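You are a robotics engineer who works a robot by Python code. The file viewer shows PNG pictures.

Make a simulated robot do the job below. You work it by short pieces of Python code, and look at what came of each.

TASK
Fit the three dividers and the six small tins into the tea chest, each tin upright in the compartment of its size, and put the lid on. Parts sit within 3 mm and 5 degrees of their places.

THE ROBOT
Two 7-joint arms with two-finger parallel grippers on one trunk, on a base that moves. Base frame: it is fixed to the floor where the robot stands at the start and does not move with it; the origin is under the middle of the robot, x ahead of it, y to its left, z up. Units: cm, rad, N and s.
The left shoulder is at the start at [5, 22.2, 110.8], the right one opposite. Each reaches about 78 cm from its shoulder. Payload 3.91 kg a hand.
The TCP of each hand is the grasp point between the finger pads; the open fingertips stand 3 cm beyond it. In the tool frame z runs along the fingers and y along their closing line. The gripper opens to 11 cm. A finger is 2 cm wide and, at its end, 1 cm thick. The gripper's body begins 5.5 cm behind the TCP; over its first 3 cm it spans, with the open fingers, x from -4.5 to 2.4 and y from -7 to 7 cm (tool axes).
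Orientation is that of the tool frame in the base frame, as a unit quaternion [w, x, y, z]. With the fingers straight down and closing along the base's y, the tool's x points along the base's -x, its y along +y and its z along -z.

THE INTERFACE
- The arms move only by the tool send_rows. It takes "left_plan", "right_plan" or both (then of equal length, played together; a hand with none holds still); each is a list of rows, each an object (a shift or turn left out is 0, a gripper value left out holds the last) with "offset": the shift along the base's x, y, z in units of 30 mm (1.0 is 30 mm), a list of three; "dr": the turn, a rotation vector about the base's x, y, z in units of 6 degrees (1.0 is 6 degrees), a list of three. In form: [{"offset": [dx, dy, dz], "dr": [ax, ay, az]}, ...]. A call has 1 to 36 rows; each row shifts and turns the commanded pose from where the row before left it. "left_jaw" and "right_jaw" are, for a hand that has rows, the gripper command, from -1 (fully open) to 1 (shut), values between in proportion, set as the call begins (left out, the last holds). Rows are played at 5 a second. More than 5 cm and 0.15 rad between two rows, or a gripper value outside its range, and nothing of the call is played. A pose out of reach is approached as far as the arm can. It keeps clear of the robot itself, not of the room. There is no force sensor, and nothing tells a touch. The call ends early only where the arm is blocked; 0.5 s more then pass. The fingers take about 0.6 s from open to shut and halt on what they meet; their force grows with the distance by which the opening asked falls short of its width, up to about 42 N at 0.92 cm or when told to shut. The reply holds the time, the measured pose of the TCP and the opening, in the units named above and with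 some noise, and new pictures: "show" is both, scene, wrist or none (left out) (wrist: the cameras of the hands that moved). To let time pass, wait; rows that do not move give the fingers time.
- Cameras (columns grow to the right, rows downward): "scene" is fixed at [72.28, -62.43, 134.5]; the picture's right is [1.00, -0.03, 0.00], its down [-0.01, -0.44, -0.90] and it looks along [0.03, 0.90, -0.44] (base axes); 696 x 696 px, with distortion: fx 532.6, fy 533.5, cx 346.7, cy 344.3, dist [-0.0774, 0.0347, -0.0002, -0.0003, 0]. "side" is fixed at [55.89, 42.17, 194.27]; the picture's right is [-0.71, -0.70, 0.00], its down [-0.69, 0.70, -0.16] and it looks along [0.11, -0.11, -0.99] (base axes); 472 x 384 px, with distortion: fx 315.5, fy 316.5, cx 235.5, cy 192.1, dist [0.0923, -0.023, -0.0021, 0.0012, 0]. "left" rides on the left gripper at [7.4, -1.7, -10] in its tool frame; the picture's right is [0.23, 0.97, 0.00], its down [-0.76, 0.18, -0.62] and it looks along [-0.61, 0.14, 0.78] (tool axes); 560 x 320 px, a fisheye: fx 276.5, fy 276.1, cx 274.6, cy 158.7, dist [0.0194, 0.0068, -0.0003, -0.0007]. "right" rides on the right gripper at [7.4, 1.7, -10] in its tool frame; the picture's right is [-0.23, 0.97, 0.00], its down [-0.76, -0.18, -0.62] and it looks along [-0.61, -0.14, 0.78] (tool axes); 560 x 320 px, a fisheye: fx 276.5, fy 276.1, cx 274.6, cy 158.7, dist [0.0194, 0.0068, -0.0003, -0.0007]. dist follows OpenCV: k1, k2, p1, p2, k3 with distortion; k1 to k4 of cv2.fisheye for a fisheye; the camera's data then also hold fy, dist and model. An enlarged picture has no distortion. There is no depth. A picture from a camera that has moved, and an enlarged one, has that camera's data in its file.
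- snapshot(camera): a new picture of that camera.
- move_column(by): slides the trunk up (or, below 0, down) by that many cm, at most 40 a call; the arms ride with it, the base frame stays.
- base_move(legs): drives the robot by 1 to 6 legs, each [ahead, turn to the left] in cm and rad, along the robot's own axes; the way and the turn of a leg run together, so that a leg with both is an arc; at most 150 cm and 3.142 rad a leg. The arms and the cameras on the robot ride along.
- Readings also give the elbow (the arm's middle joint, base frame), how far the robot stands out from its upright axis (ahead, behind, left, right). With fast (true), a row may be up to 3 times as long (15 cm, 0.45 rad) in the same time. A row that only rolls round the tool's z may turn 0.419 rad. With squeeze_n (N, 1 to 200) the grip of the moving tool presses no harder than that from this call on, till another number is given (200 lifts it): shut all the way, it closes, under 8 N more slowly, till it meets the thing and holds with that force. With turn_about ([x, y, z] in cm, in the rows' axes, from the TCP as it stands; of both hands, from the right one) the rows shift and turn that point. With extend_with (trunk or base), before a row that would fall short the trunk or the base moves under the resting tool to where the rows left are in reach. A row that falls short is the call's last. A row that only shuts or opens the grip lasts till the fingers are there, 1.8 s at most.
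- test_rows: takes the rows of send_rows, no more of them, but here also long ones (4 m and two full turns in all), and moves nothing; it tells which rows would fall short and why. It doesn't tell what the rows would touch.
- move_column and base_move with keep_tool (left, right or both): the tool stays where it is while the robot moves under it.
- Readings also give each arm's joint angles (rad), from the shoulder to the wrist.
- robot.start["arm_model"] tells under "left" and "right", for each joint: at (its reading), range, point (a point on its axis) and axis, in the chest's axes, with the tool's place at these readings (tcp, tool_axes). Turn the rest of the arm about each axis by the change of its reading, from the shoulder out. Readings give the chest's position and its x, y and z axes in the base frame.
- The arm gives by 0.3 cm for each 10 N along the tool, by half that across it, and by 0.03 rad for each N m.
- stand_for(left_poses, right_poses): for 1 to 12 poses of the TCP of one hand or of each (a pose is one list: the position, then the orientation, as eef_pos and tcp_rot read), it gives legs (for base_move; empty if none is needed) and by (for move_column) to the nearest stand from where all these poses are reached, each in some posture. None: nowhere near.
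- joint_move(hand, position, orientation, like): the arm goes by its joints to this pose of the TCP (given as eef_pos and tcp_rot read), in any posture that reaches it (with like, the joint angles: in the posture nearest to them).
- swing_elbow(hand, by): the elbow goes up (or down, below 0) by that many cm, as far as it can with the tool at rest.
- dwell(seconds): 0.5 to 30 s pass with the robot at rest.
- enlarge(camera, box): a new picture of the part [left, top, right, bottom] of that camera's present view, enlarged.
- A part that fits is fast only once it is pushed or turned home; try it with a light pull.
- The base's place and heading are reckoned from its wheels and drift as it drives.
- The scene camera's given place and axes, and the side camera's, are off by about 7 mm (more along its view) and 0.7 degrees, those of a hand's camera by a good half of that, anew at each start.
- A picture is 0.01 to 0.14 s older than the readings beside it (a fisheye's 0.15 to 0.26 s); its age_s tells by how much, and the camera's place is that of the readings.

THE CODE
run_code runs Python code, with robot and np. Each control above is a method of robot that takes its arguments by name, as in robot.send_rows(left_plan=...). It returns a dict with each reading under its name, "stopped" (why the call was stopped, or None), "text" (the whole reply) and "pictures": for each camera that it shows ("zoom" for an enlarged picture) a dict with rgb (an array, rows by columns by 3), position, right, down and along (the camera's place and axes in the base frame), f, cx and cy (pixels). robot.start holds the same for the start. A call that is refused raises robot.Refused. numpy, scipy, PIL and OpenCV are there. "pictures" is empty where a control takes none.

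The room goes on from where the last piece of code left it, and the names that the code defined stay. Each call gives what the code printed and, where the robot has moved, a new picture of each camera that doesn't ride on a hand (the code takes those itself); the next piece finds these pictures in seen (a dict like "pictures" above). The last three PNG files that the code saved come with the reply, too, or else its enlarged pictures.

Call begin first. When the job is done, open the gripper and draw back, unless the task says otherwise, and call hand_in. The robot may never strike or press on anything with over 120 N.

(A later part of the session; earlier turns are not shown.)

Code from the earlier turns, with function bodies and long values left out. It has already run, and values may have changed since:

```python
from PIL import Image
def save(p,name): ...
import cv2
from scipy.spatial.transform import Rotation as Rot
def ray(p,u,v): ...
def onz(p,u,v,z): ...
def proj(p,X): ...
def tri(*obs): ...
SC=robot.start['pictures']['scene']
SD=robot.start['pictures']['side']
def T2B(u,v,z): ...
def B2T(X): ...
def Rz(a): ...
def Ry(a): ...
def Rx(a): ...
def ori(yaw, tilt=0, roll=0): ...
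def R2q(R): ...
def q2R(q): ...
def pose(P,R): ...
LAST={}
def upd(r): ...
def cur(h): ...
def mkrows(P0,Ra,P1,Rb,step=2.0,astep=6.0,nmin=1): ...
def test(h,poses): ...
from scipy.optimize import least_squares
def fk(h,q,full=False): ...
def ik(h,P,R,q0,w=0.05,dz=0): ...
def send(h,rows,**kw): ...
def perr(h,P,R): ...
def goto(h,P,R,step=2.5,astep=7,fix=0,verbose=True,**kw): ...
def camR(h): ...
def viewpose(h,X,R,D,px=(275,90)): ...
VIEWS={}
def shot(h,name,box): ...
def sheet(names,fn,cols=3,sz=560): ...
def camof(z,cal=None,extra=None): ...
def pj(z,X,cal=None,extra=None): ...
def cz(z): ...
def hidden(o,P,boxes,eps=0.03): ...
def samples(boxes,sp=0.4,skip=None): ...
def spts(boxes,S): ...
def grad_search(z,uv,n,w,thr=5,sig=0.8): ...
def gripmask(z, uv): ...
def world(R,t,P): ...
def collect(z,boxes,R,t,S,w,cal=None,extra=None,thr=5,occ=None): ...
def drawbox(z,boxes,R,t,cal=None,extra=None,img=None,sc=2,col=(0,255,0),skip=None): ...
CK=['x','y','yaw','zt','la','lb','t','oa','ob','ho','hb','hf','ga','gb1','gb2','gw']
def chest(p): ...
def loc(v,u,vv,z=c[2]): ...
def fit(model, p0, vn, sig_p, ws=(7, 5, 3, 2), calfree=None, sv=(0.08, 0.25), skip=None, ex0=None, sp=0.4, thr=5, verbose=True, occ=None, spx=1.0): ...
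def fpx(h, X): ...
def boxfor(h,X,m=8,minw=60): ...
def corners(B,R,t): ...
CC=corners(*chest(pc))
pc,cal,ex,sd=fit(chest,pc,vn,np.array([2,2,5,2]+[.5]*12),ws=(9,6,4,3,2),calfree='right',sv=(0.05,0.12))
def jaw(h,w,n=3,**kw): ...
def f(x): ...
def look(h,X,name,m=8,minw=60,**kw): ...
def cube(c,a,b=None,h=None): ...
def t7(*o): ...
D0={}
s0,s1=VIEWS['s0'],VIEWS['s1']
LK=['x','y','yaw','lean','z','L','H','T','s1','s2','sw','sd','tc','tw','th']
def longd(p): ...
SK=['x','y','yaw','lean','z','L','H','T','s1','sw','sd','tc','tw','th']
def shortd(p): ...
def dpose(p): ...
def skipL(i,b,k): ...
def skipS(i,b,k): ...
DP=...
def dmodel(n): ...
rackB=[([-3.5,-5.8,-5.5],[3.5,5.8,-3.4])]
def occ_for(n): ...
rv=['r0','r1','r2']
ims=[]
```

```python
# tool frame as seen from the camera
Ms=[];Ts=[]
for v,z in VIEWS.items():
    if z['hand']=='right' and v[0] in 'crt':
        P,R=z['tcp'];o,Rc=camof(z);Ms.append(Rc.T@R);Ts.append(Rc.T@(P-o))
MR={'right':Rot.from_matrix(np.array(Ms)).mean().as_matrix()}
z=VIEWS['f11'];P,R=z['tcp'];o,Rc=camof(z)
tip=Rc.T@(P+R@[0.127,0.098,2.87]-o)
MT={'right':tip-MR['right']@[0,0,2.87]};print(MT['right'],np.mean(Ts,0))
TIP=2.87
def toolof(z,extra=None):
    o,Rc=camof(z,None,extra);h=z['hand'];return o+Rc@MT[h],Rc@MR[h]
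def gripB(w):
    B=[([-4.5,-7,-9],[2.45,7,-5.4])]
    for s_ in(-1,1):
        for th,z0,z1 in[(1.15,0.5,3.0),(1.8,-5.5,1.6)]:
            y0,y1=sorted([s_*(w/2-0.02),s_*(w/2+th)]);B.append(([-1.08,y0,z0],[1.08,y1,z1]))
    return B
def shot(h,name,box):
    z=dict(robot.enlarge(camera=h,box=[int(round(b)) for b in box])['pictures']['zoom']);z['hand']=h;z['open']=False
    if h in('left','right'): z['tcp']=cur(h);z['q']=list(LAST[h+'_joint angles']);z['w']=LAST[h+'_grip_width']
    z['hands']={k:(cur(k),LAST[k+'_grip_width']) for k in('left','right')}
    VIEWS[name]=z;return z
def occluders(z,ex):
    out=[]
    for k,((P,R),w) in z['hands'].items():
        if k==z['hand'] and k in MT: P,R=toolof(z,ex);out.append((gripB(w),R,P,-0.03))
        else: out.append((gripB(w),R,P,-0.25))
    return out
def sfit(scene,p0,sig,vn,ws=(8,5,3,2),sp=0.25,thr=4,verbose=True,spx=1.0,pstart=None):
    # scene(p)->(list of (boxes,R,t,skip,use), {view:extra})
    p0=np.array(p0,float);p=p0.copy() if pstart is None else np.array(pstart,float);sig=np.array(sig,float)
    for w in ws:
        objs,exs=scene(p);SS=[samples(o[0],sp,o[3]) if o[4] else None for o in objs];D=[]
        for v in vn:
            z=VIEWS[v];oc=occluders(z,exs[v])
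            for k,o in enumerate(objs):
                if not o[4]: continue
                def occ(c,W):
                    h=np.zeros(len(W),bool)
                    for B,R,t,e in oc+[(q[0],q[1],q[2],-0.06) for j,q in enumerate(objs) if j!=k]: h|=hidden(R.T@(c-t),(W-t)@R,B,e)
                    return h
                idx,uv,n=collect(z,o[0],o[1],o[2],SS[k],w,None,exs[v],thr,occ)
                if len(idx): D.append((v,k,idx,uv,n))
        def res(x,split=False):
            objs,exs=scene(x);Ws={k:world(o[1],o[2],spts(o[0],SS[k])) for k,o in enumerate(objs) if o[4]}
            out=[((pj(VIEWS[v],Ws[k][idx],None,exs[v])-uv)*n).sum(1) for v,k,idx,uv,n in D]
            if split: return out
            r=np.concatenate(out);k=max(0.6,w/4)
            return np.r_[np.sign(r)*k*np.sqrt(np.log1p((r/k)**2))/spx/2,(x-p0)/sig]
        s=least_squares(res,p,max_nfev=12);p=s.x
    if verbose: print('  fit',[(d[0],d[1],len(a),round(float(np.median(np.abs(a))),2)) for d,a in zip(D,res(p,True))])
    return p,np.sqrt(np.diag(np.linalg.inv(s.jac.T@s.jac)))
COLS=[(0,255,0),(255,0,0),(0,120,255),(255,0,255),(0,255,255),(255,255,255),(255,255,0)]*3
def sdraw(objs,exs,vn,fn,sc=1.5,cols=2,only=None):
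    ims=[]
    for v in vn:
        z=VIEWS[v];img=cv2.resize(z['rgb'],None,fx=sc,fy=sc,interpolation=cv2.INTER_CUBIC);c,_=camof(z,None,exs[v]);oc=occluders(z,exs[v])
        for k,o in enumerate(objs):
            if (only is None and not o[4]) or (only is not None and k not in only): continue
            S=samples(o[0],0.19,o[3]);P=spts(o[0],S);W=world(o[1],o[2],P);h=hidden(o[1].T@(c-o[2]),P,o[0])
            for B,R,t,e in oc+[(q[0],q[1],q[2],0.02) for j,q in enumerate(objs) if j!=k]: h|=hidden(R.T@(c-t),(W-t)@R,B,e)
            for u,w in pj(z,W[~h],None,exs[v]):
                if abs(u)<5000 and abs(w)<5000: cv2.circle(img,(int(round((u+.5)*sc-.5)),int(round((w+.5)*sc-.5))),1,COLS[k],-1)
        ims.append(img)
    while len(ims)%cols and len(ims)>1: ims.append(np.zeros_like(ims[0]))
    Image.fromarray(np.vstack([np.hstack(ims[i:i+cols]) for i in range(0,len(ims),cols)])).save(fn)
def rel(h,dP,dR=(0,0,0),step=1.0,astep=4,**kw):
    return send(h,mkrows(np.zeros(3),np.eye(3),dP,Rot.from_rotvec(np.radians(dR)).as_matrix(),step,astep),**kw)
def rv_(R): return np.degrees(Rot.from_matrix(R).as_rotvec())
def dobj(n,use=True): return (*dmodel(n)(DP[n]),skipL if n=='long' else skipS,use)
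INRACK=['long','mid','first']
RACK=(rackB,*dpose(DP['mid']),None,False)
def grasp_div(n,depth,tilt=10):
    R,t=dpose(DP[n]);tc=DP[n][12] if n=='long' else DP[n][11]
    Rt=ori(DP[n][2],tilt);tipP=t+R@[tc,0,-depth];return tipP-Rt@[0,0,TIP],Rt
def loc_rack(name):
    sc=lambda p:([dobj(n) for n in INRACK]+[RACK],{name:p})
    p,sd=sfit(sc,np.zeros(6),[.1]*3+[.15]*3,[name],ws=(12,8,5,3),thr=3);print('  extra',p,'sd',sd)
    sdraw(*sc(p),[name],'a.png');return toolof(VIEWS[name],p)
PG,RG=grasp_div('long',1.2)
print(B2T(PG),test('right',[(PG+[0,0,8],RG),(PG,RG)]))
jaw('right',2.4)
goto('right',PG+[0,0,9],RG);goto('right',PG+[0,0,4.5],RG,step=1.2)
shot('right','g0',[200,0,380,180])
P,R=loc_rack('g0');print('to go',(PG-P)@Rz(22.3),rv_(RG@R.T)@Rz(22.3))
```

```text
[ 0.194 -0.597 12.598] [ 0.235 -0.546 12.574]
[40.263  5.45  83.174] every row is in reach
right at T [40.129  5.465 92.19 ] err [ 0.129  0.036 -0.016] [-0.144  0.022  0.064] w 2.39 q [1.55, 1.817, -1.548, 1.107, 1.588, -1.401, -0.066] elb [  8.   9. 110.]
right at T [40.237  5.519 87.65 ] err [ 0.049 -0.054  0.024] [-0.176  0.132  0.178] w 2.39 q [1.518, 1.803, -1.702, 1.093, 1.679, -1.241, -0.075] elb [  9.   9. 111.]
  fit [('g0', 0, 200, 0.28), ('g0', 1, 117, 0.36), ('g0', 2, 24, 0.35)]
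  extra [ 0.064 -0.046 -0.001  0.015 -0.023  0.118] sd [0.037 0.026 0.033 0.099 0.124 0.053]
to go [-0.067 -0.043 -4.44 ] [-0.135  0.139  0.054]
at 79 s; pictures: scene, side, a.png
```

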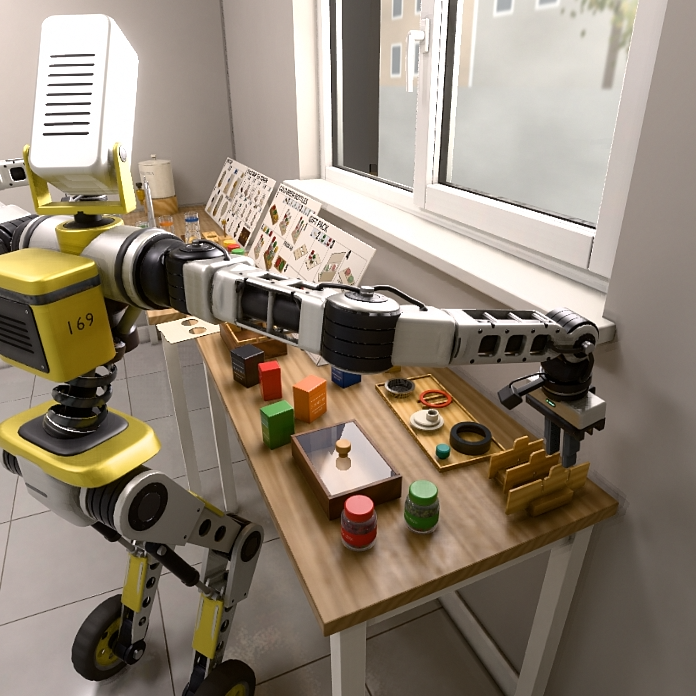

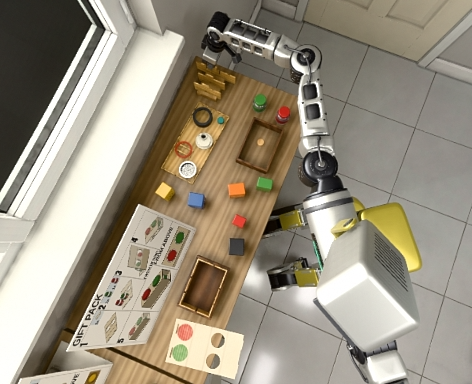

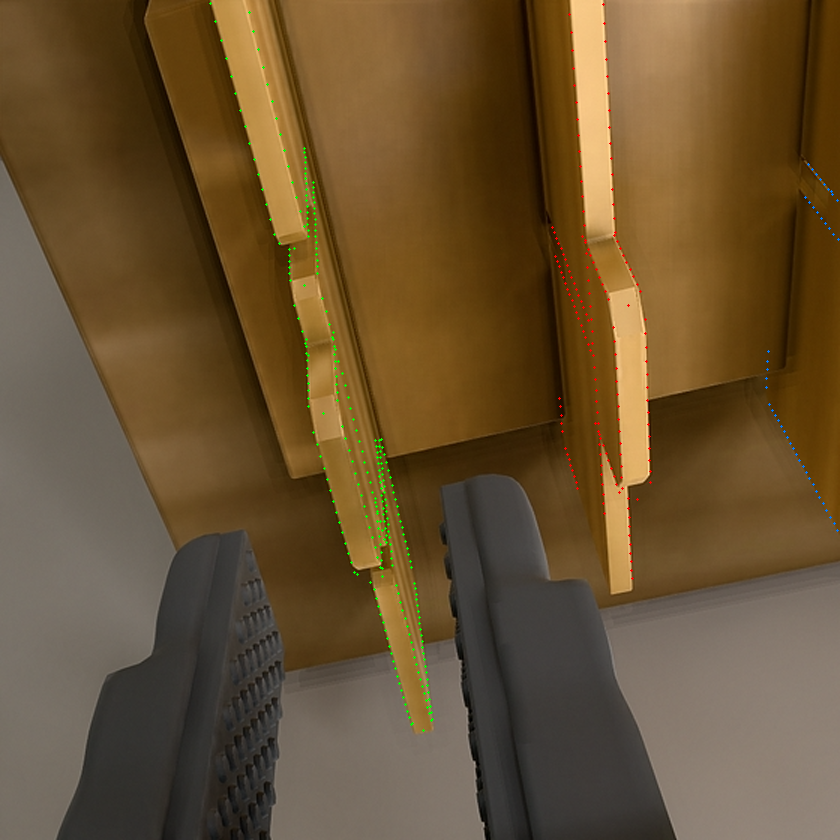

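```python
rel('right',PG-P,rv_(RG@R.T),step=0.8)
shot('right','g1',[180,0,400,180])
P,R=loc_rack('g1');print('to go',(PG-P)@Rz(22.3),rv_(RG@R.T)@Rz(22.3))
```

```text
fit [('g1', 0, 201, 0.27), ('g1', 1, 104, 0.41), ('g1', 2, 23, 0.28)]
  extra [-0.038  0.024  0.178  0.075  0.007  0.031] sd [0.028 0.02  0.023 0.095 0.123 0.044]
to go [-0.034 -0.025 -0.143] [ 0.255 -0.034 -0.29 ]
at 80 s; pictures: scene, side, a.png
```

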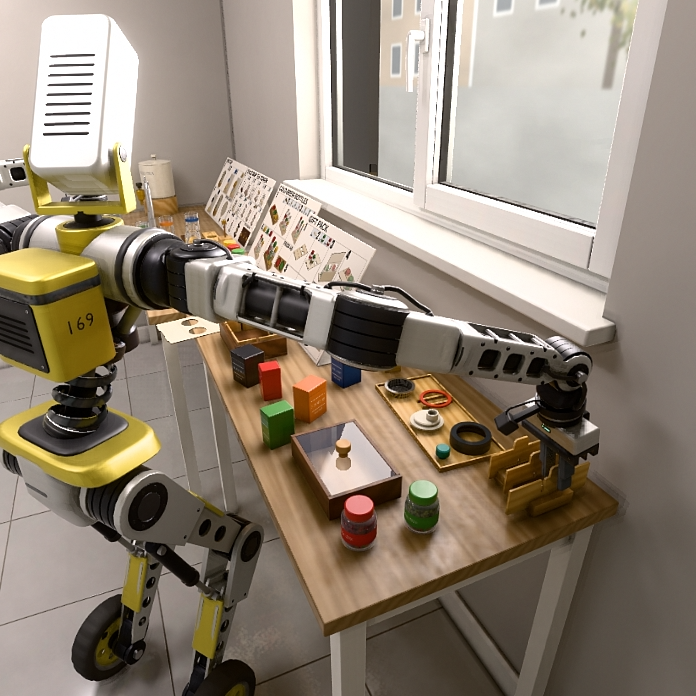

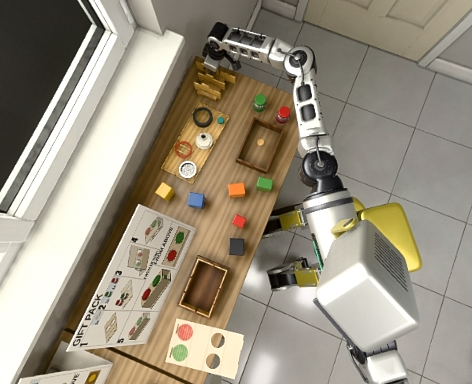

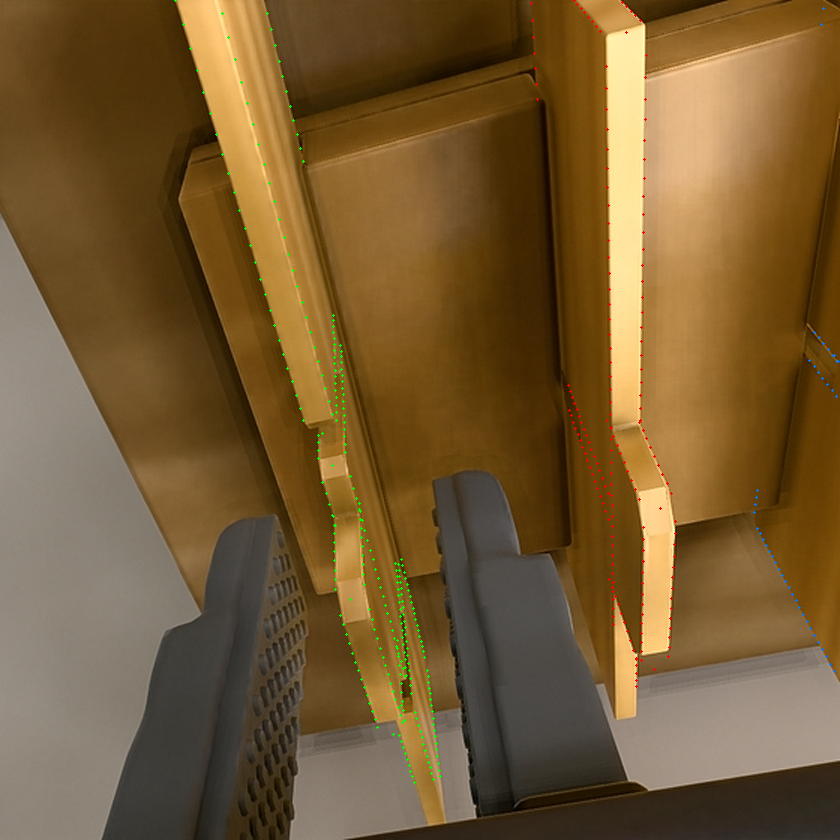

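```python
print(jaw('right',0.9));print(jaw('right',0,n=4))
shot('right','g2',[180,0,400,180])
P,R=loc_rack('g2');Rd,td=dpose(DP['long'])
HELD={'R':R.T@Rd,'t':R.T@(td-P)};print(HELD)
rel('right',[0,0,3],step=0.6);rel('right',[0,0,4],step=1.2)
print(LAST['right_grip_width'],B2T(cur('right')[0]))
shot('right','g3',[130,0,410,160]);save(VIEWS['g3'],'b.png')
shot('scene','s2',[470,380,630,540]);save(VIEWS['s2'],'c.png')
```

```text
0.85
0.33
  fit [('g2', 0, 90, 0.46), ('g2', 1, 139, 0.37), ('g2', 2, 21, 0.35)]
  extra [ 0.026  0.079 -0.025  0.109  0.015 -0.023] sd [0.029 0.023 0.025 0.113 0.123 0.055]
{'R': array([[-0.985, -0.004, -0.173],
       [-0.004,  1.   , -0.003],
       [ 0.173, -0.002, -0.985]]), 't': array([ 0.939, -0.02 ,  1.426])}
0.33 [40.259  5.359 90.08 ]
at 85 s; pictures: scene, side, a.png, b.png, c.png
```

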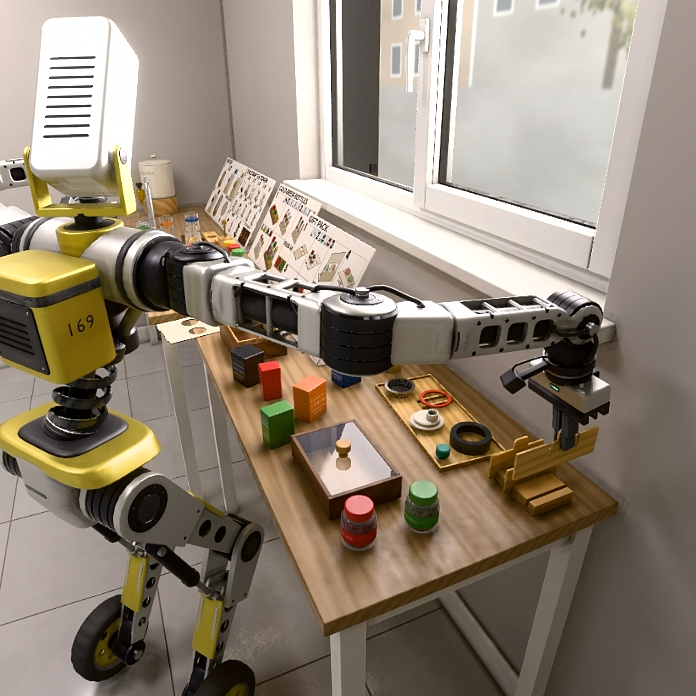

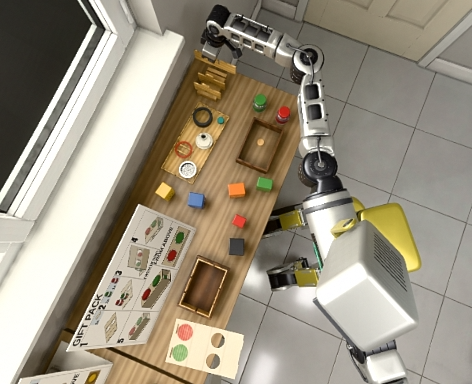

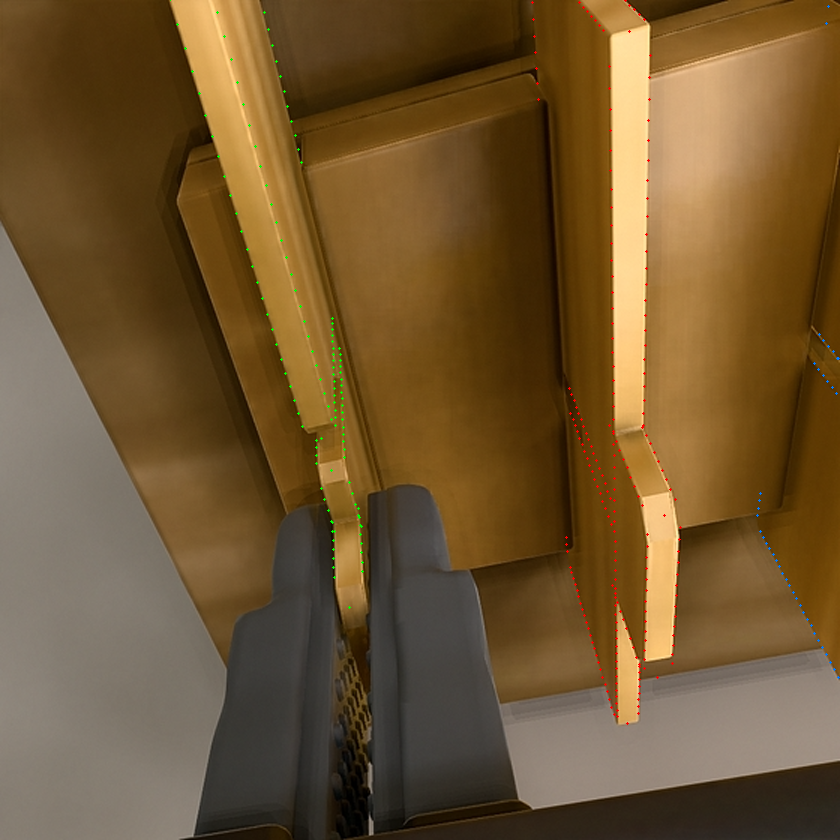

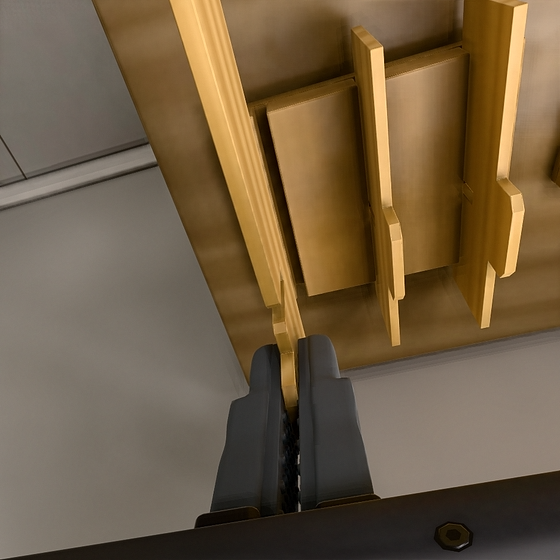

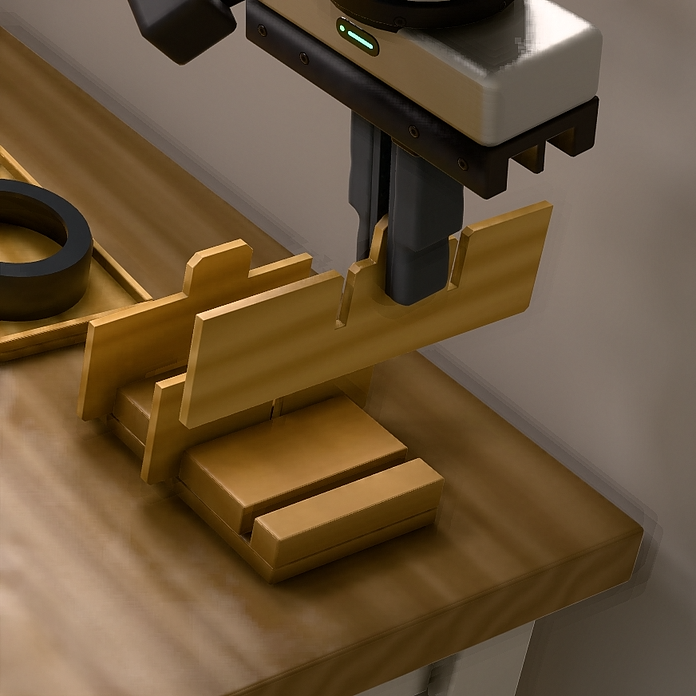

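```python
INRACK=['mid','first']
def cobj(use=True): return (*chest(pc),None,use)
Bc,Rch,tch=chest(pc);CD=dict(zip(CK,pc))
def div_target(n,slot=None):
    if n=='long': return Rch@Rz(90),tch+Rch@[CD['ga'],0,-CD['hf']+4.71]
    return Rch@Rz(180),tch+Rch@[0,slot,-CD['hf']+4.71]
def tool_for(Ro,to):
    R=Ro@HELD['R'].T;return to-R@HELD['t'],R
RT,tT=div_target('long');PP,RP=tool_for(RT,tT);print(B2T(PP))
way=[(T2B(35,9,94),ori(22,10)),(T2B(24,28,98),ori(45,10)),(T2B(14,55,98),ori(90,10)),(PP+[0,0,12],RP),(PP+[0,0,6.5],RP)]
print(test('right',way+[(PP,RP)]))
RL=ori(-33,30);PL=viewpose('left',tch+[0,0,1],RL,42,(275,100));print(B2T(PL),test('left',[(PL,RL)]))
for P,R in way[:4]:
    r=goto('right',P,R,step=2.2)
    if r['stopped']: break
```

```text
[10.725 80.948 83.301]
every row is in reach
[ -4.015  97.721 101.303] every row is in reach
right at T [34.889  9.071 94.21 ] err [ 0.13  -0.024 -0.21 ] [-0.13  -0.207  0.107] w 0.33 q [1.515, 2.009, -1.452, 1.494, 1.569, -1.47, 0.138] elb [  3.   7. 111.]
right at T [24.141 27.93  97.62 ] err [-0.157  0.012  0.38 ] [ 0.109 -0.139 -0.1  ] w 0.33 q [1.553, 2.077, -1.353, 2.271, 1.635, -1.569, 0.443] elb [  1.   7. 112.]
right at T [13.763 55.074 98.26 ] err [ 0.247  0.02  -0.26 ] [ 0.103  0.007 -0.081] w 0.33 q [1.496, 1.065, -1.272, 2.416, 1.593, -1.632, 0.806] elb [ 23.  26. 111.]
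right at T [10.74  80.746 95.22 ] err [-0.09   0.181  0.081] [-0.169  0.371  0.253] w 0.33 q [1.506, 0.19, -1.407, 1.541, 1.428, -1.562, 0.389] elb [ 20.  51. 110.]
at 95 s; pictures: scene, side
```

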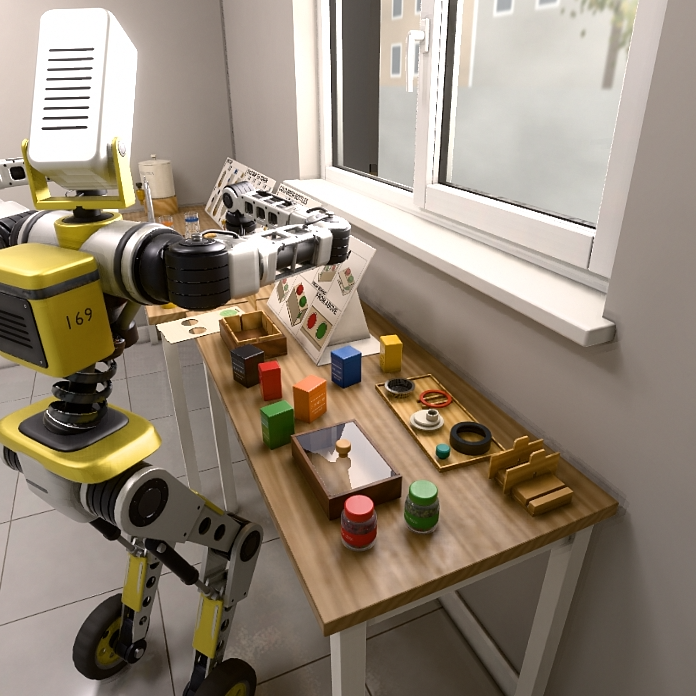

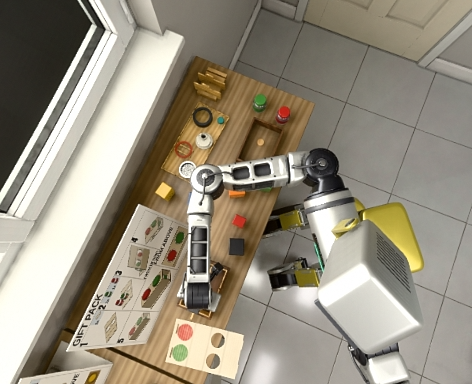

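```python
goto('right',PP+[0,0,6.5],RP,step=1.5)
goto('left',PL,RL)
upd(robot.dwell(seconds=0.5))
def heldobj(B,skip,P,R,d=np.zeros(6)):
    Ro=R@HELD['R'];to=P+R@HELD['t']
    return (B,Ro@Rot.from_rotvec(np.radians(d[3:])).as_matrix(),to+Ro@d[:3],skip,True)
HB=longd(DP['long']);HS=skipL
def views_ins(tag,rboxes=((150,0,420,150),),lpts=None):
    vr=[];vl=[]
    for i,b in enumerate(rboxes): shot('right',f'{tag}r{i}',b);vr.append(f'{tag}r{i}')
    o=heldobj(HB,HS,*cur('right'));X=np.vstack([CC,corners(*o[:3])]) if lpts is None else lpts
    look('left',X,f'{tag}l',m=2);vl.append(f'{tag}l')
    return vr,vl
vr,vl=views_ins('i0')
sheet(vr+vl,'a.png',2,800)
```

```text
right at T [10.903 81.069 89.78 ] err [-0.12  -0.179  0.021] [-0.121 -0.317 -0.315] w 0.33 q [1.408, 0.194, -1.461, 1.531, 1.344, -1.475, 0.367] elb [ 21.  50. 107.]
left at T [ -4.007  97.609 101.25 ] err [-0.05   0.101  0.053] [-0.108 -0.097  0.07 ] w 10.99 q [-0.789, 2.101, 0.738, 1.702, 2.426, -1.218, -1.271] elb [-37.  99. 122.]
at 100 s; pictures: scene, side, a.png
```

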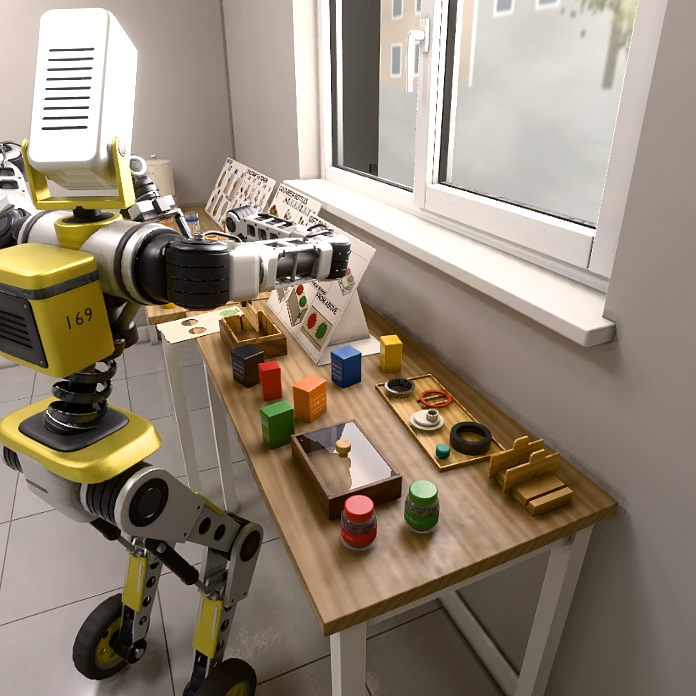

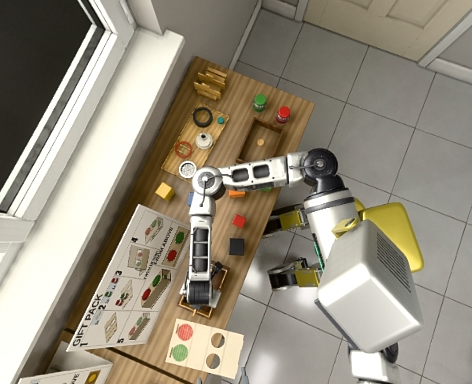

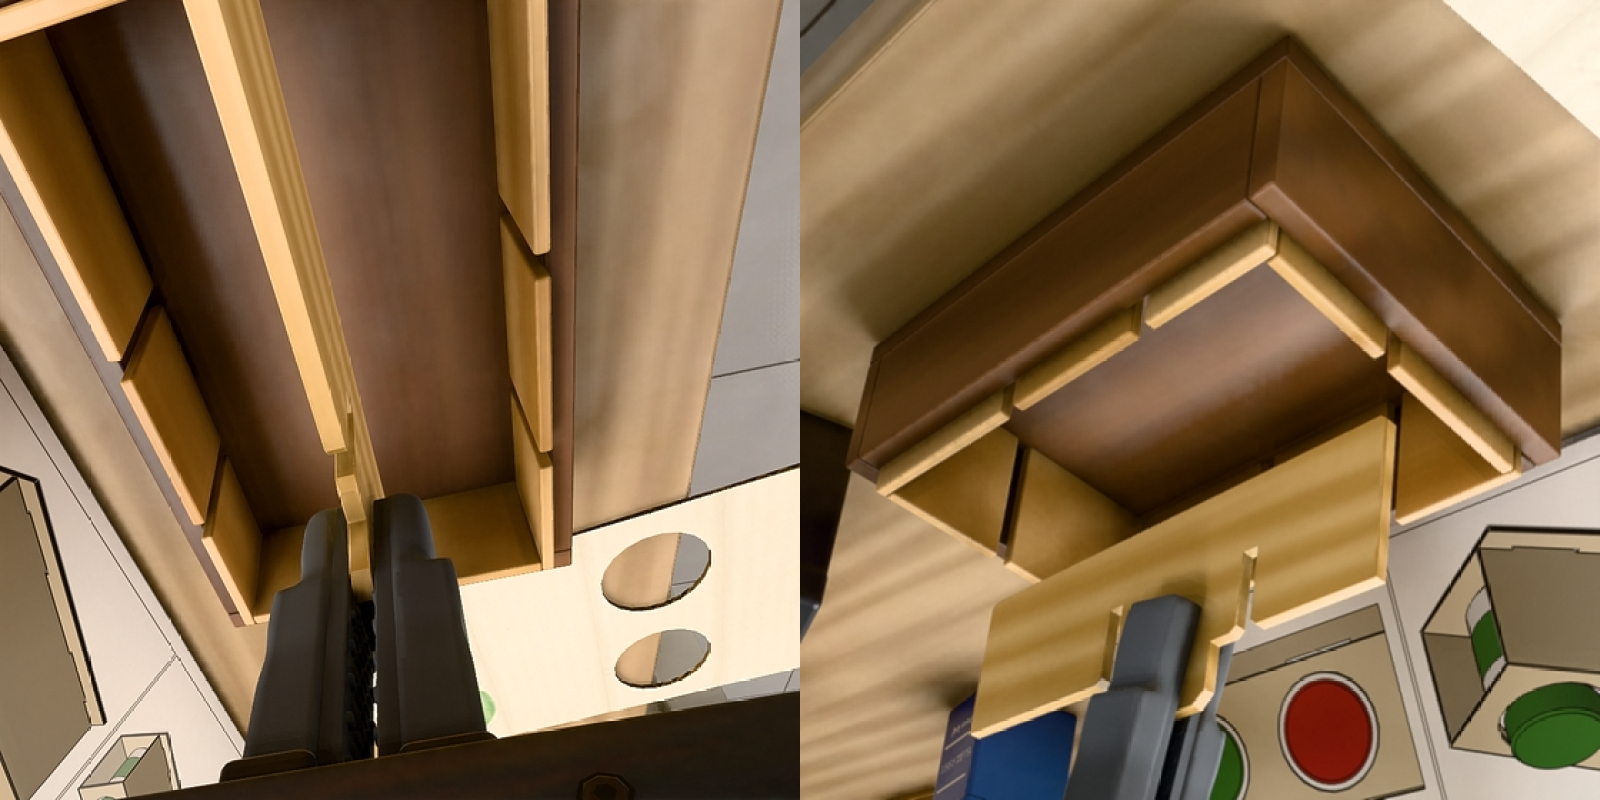

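```python
def longB(L=16.15,H=4.71,T=0.4,s1=-1.553,s2=3.747,sw=0.52,sd=2.4,tc=1.095,tw=3.0,th=1.8):
    L/=2;T/=2;w=sw/2
    return [([-L,-T,-sd-0.1],[s1-w,T,0]),([s1+w,-T,-sd-0.1],[s2-w,T,0]),([s2+w,-T,-sd-0.1],[L,T,0]),([-L,-T,-H],[L,T,-sd]),([tc-tw/2,-T,-0.1],[tc+tw/2,T,th])]
def skL(i,b,k): return k!=2 and ((i==3 and b[2]==1) or (i!=3 and b[2]==0))
def shortB(L=10.85,H=4.71,T=0.4,s1=0.59,sw=0.52,sd=2.4,tc=0.59,tw=3.0,th=1.8):
    L/=2;T/=2;w=sw/2
    return [([-L,-T,-H],[s1-w,T,-H+sd+.1]),([s1+w,-T,-H],[L,T,-H+sd+.1]),([-L,-T,-H+sd],[L,T,0]),([tc-tw/2,-T,-0.1],[tc+tw/2,T,th])]
def skS(i,b,k): return k!=2 and ((i<2 and b[2]==1) or (i>=2 and b[2]==0))
HB=longB();HS=skL
PLACED=[]
LEX=np.zeros(6)
def measure(vr,vl,Rt,tt,sigh=(0.1,0.05,0.1,0.4,0.5,0.4),ws=(14,9,5,3,2),fn='a.png',updateheld=True,sigl=0.5):
    global LEX
    def sc(p):
        P,R=toolof(VIEWS[vr[0]],p[:6])
        ex={v:p[:6] for v in vr};ex.update({v:p[6:12] for v in vl})
        return [cobj(),heldobj(HB,HS,P,R,p[12:18])]+PLACED,ex
    p,sd=sfit(sc,np.r_[np.zeros(6),LEX,np.zeros(6)],[.15]*3+[.2]*3+[sigl]*6+list(sigh),vr+vl,ws=ws)
    objs,ex=sc(p);sdraw(objs,ex,vr+vl,fn)
    print('  ex r',p[:6],'l',p[6:12],'\n  held d',p[12:],'sd',sd[12:])
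    if vl: LEX=p[6:12].copy()
    P,R=toolof(VIEWS[vr[0]],p[:6]);Ro,to=objs[1][1:3]
    if updateheld: HELD['R']=R.T@Ro;HELD['t']=R.T@(to-P)
    print('  part minus target (chest axes)',(to-tt)@Rch,'rot',rv_(Ro@Rt.T)@Rch)
    return P,R,Ro,to
P,R,Ro,to=measure(vr,vl,RT,tT,ws=(20,14,9,5,3,2))
```

```text
fit [('i0r0', 0, 670, 0.29), ('i0r0', 1, 120, 0.28), ('i0l', 0, 896, 0.3), ('i0l', 1, 217, 0.38)]
  ex r [-0.08  -0.033  0.002 -0.017  0.1   -0.007] l [-0.034 -0.387 -0.07   0.167  0.117  0.033] 
  held d [ 0.006 -0.005 -0.037  0.084 -0.129  0.329] sd [0.026 0.009 0.025 0.127 0.187 0.105]
  part minus target (chest axes) [0.204 0.04  6.41 ] rot [0.365 0.302 0.646]
at 100 s; pictures: a.png
```

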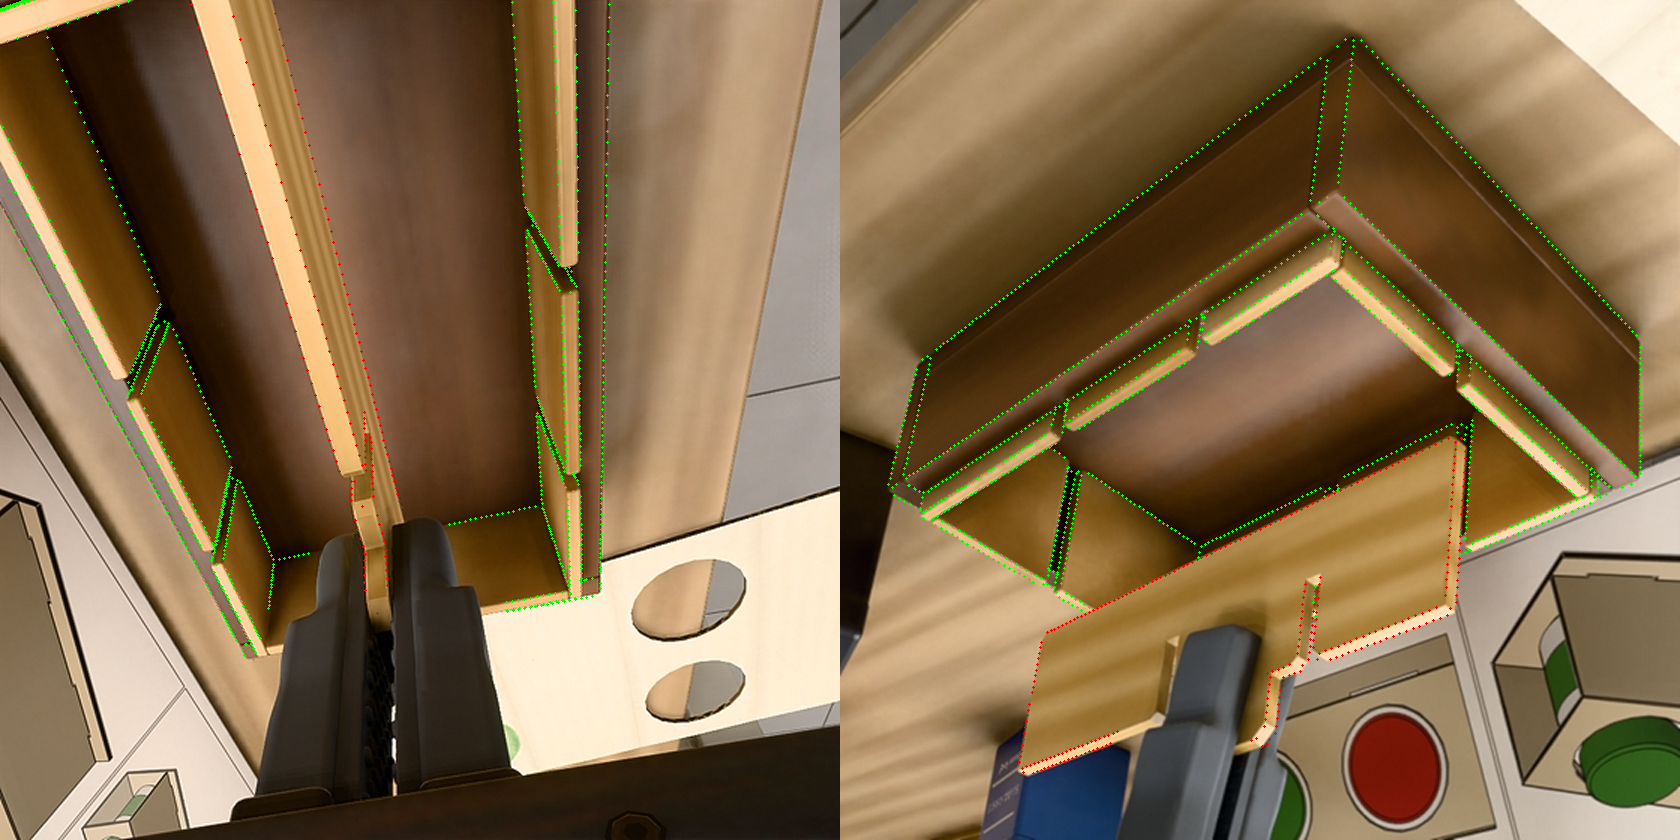

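```python
def correct(P,R,Rt,tt,up,step=0.5,gain=1.0):
    Pg,Rg=tool_for(Rt,tt+[0,0,up])
    return rel('right',(Pg-P)*gain,rv_(Rg@R.T)*gain,step=step,astep=2)
correct(P,R,RT,tT,5.1)
vr,vl=views_ins('i1')
P,R,Ro,to=measure(vr,vl,RT,tT,sigh=(.03,.02,.03,.15,.2,.15))
```

```text
fit [('i1r0', 0, 664, 0.28), ('i1r0', 1, 120, 0.28), ('i1l', 0, 841, 0.27), ('i1l', 1, 218, 0.32)]
  ex r [ 0.106  0.003 -0.012  0.031 -0.005 -0.035] l [-0.065 -0.399 -0.03   0.232  0.124  0.095] 
  held d [-0.001  0.001 -0.027  0.008 -0.002  0.04 ] sd [0.019 0.007 0.019 0.1   0.137 0.081]
  part minus target (chest axes) [0.006 0.011 5.196] rot [ 0.162 -0.215  0.174]
at 101 s; pictures: scene, side, a.png
```

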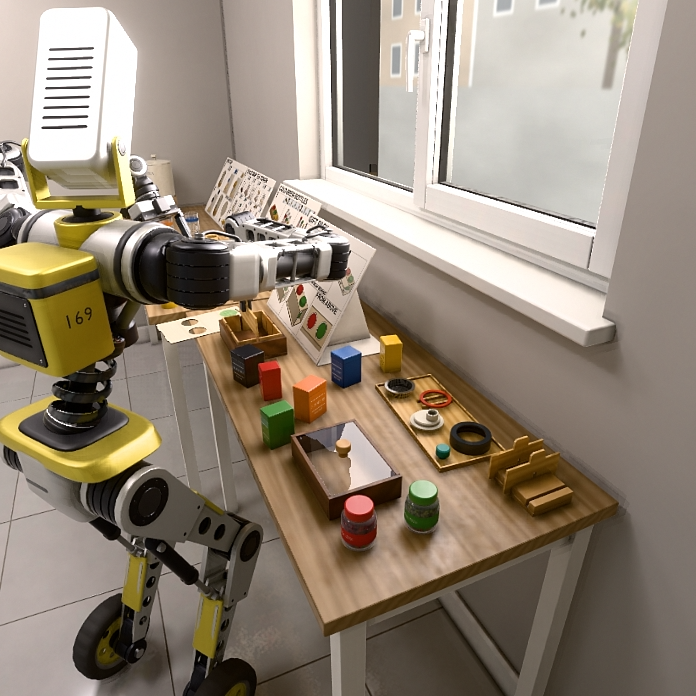

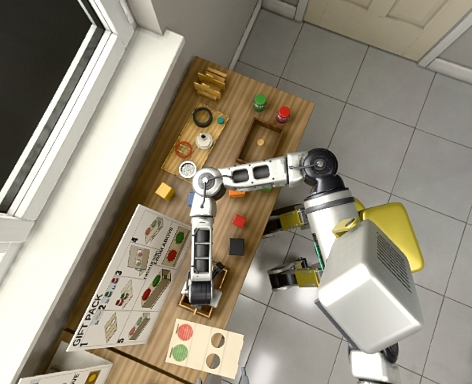

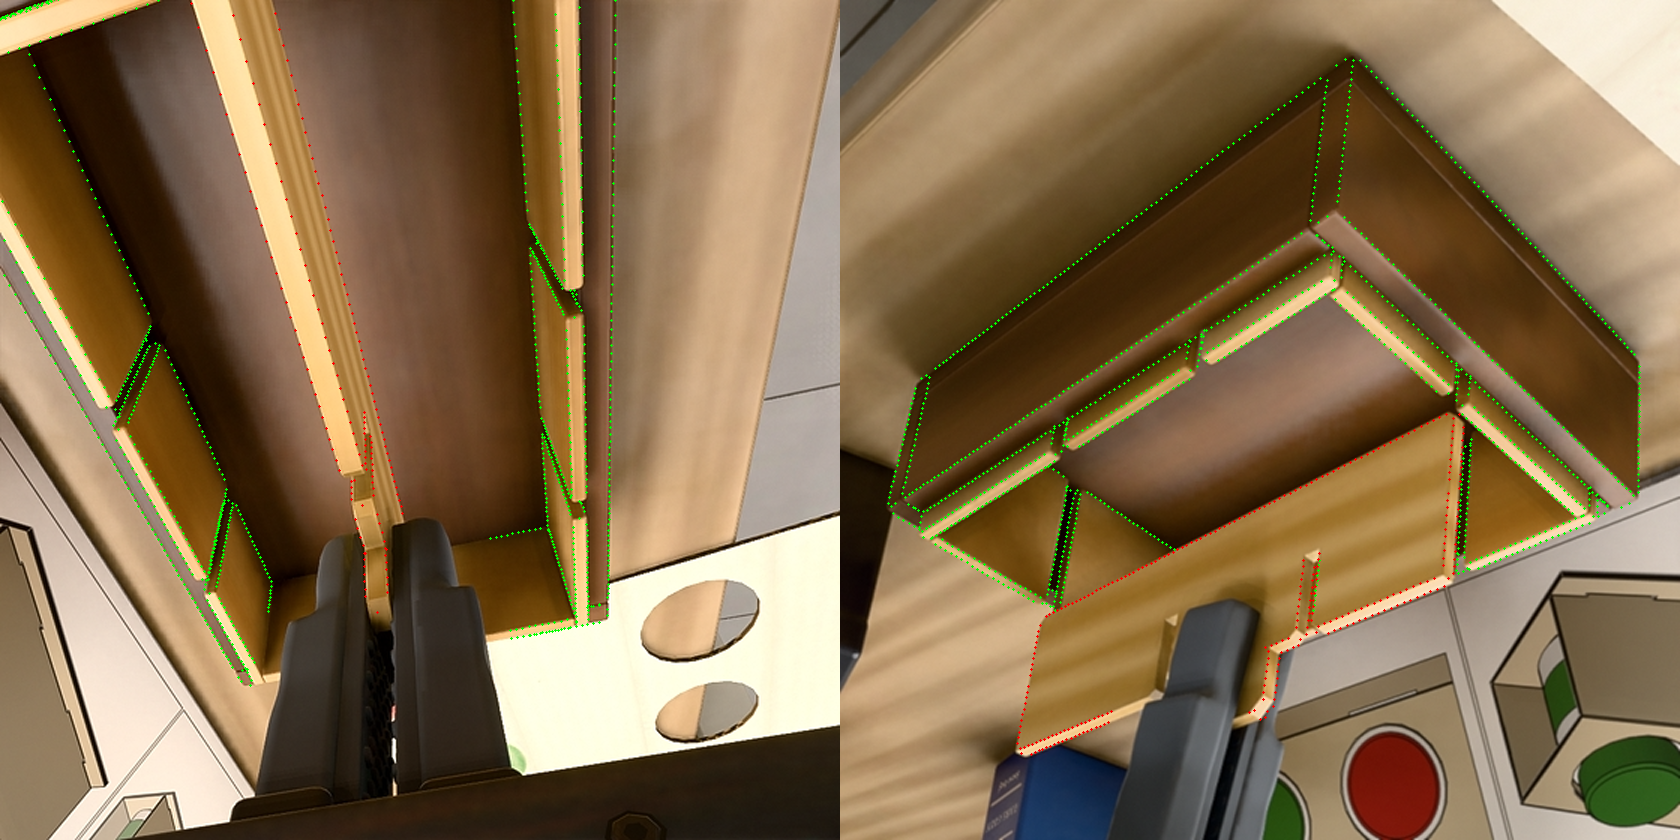

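```python
correct(P,R,RT,tT,4.3,step=0.25,gain=1)
vr,vl=views_ins('i2')
P,R,Ro,to=measure(vr,vl,RT,tT,sigh=(.05,.02,.05,.15,.5,.15))
```

```text
fit [('i2r0', 0, 660, 0.29), ('i2r0', 1, 120, 0.28), ('i2l', 0, 865, 0.29), ('i2l', 1, 210, 0.3)]
  ex r [0.037 0.025 0.027 0.083 0.046 0.09 ] l [-0.024 -0.424 -0.093  0.199  0.139  0.07 ] 
  held d [-0.009 -0.001 -0.003  0.001 -0.05   0.028] sd [0.021 0.008 0.022 0.102 0.181 0.085]
  part minus target (chest axes) [-0.016 -0.027  4.33 ] rot [-0.147  0.078 -0.221]
at 102 s; pictures: scene, side, a.png
```

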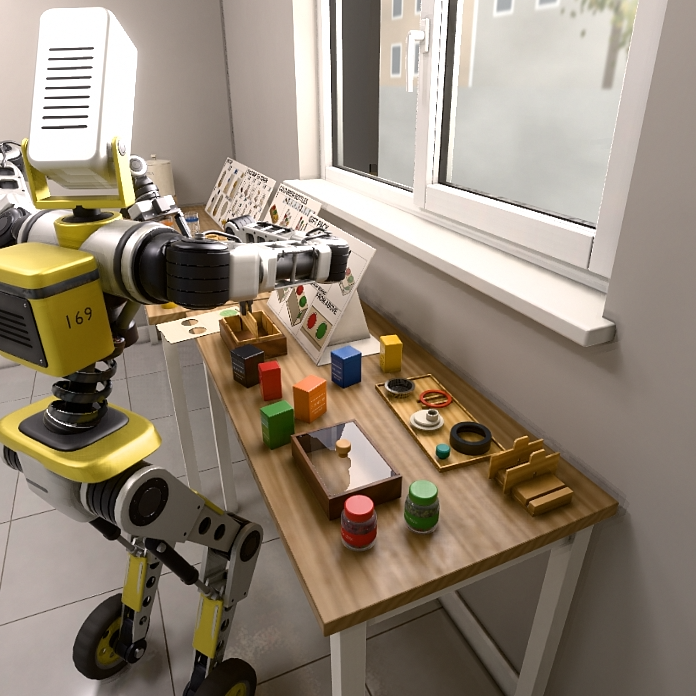

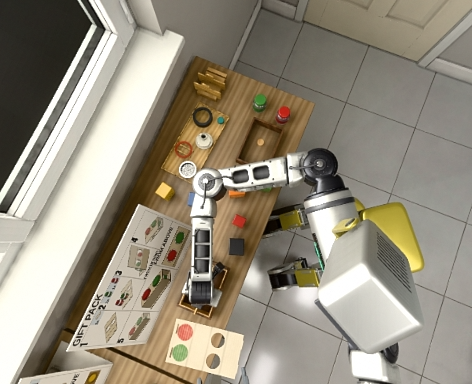

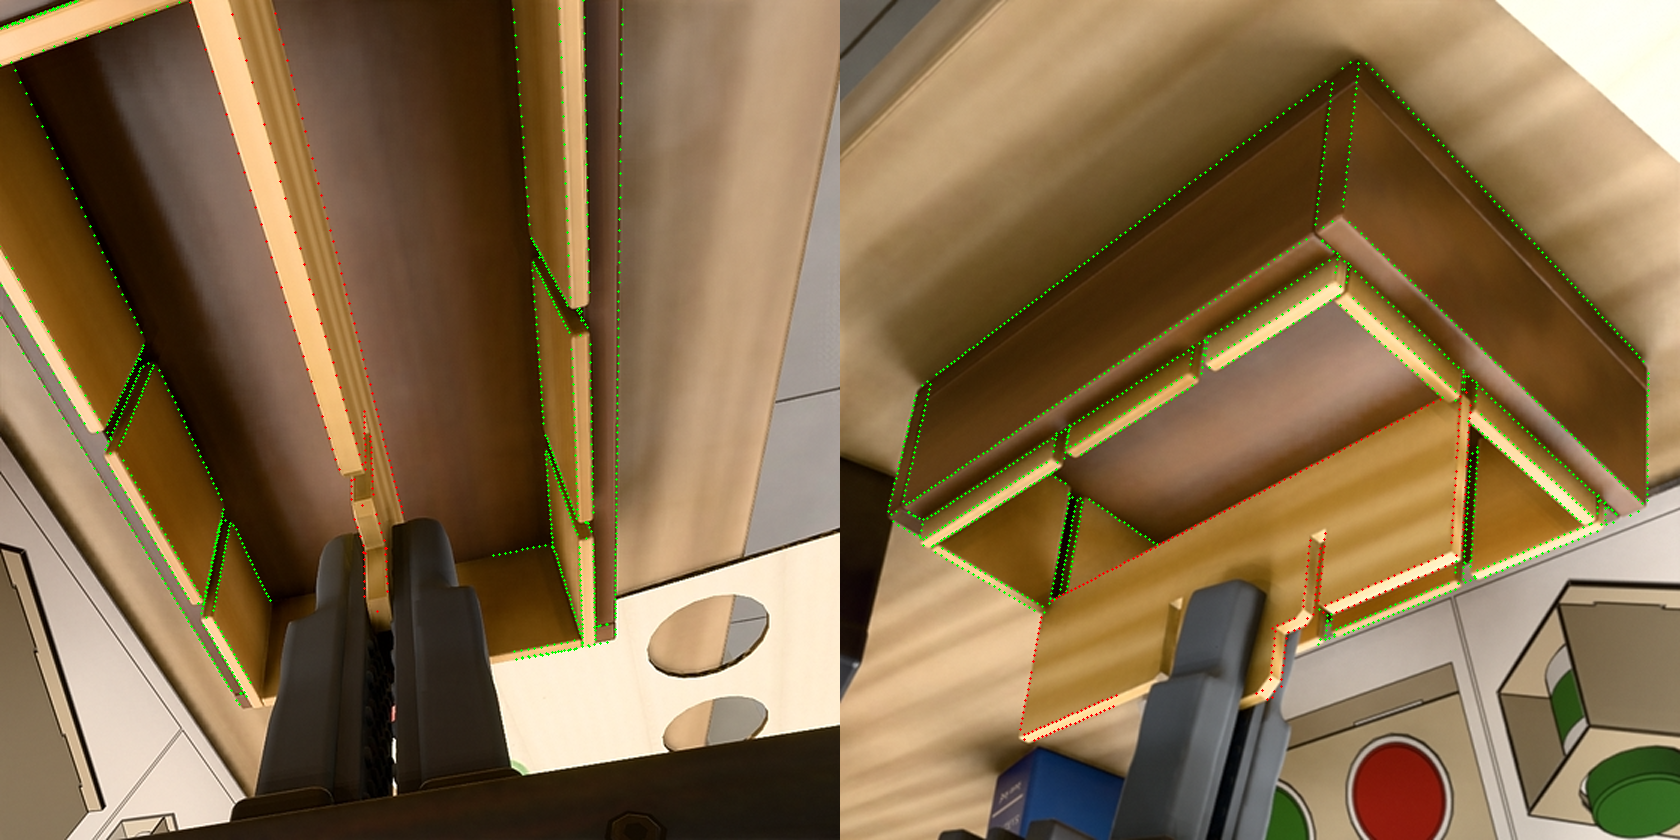

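```python
for k,up in enumerate((3.3,1.8,0.5)):
    correct(P,R,RT,tT,up,step=0.25,gain=1) if False else None
    Pg,Rg=tool_for(RT,tT+[0,0,up]);d=Pg-P;d[:2]*=0.7
    rel('right',d,0.5*rv_(Rg@R.T),step=0.25)
    vr,vl=views_ins(f'i{3+k}')
    P,R,Ro,to=measure(vr,vl,RT,tT,sigh=(.05,.02,.1,.15,.5,.15))
    if abs((to-tT)[2]-up)>0.25: print('held up');break
```

```text
fit [('i3r0', 0, 639, 0.27), ('i3r0', 1, 120, 0.36), ('i3l', 0, 869, 0.31), ('i3l', 1, 198, 0.24)]
  ex r [0.02  0.041 0.063 0.057 0.022 0.035] l [-0.025 -0.446 -0.086  0.218  0.14   0.081] 
  held d [-0.003  0.001  0.018 -0.034  0.001  0.02 ] sd [0.021 0.008 0.023 0.107 0.191 0.087]
  part minus target (chest axes) [-0.024 -0.041  3.224] rot [-0.22   0.014 -0.234]
  fit [('i4r0', 0, 622, 0.27), ('i4r0', 1, 119, 0.36), ('i4l', 0, 869, 0.32), ('i4l', 1, 157, 0.22)]
  ex r [-0.005  0.015  0.066  0.054  0.002 -0.003] l [-0.044 -0.441 -0.09   0.202  0.118  0.098] 
  held d [-0.007 -0.    -0.001 -0.065 -0.109  0.002] sd [0.021 0.008 0.024 0.107 0.222 0.091]
  part minus target (chest axes) [-0.022 -0.034  1.735] rot [-0.123 -0.068 -0.221]
  fit [('i5r0', 0, 583, 0.26), ('i5r0', 1, 119, 0.25), ('i5l', 0, 889, 0.34), ('i5l', 1, 138, 0.17)]
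  ex r [-0.012 -0.062  0.159  0.057 -0.046 -0.201] l [-0.062 -0.432 -0.091  0.215  0.1    0.093] 
  held d [-0.005  0.003 -0.009 -0.031  0.089  0.011] sd [0.022 0.008 0.024 0.101 0.239 0.093]
  part minus target (chest axes) [-0.009 -0.031  0.648] rot [-0.276 -0.06  -0.006]
at 106 s; pictures: scene, side, a.png
```

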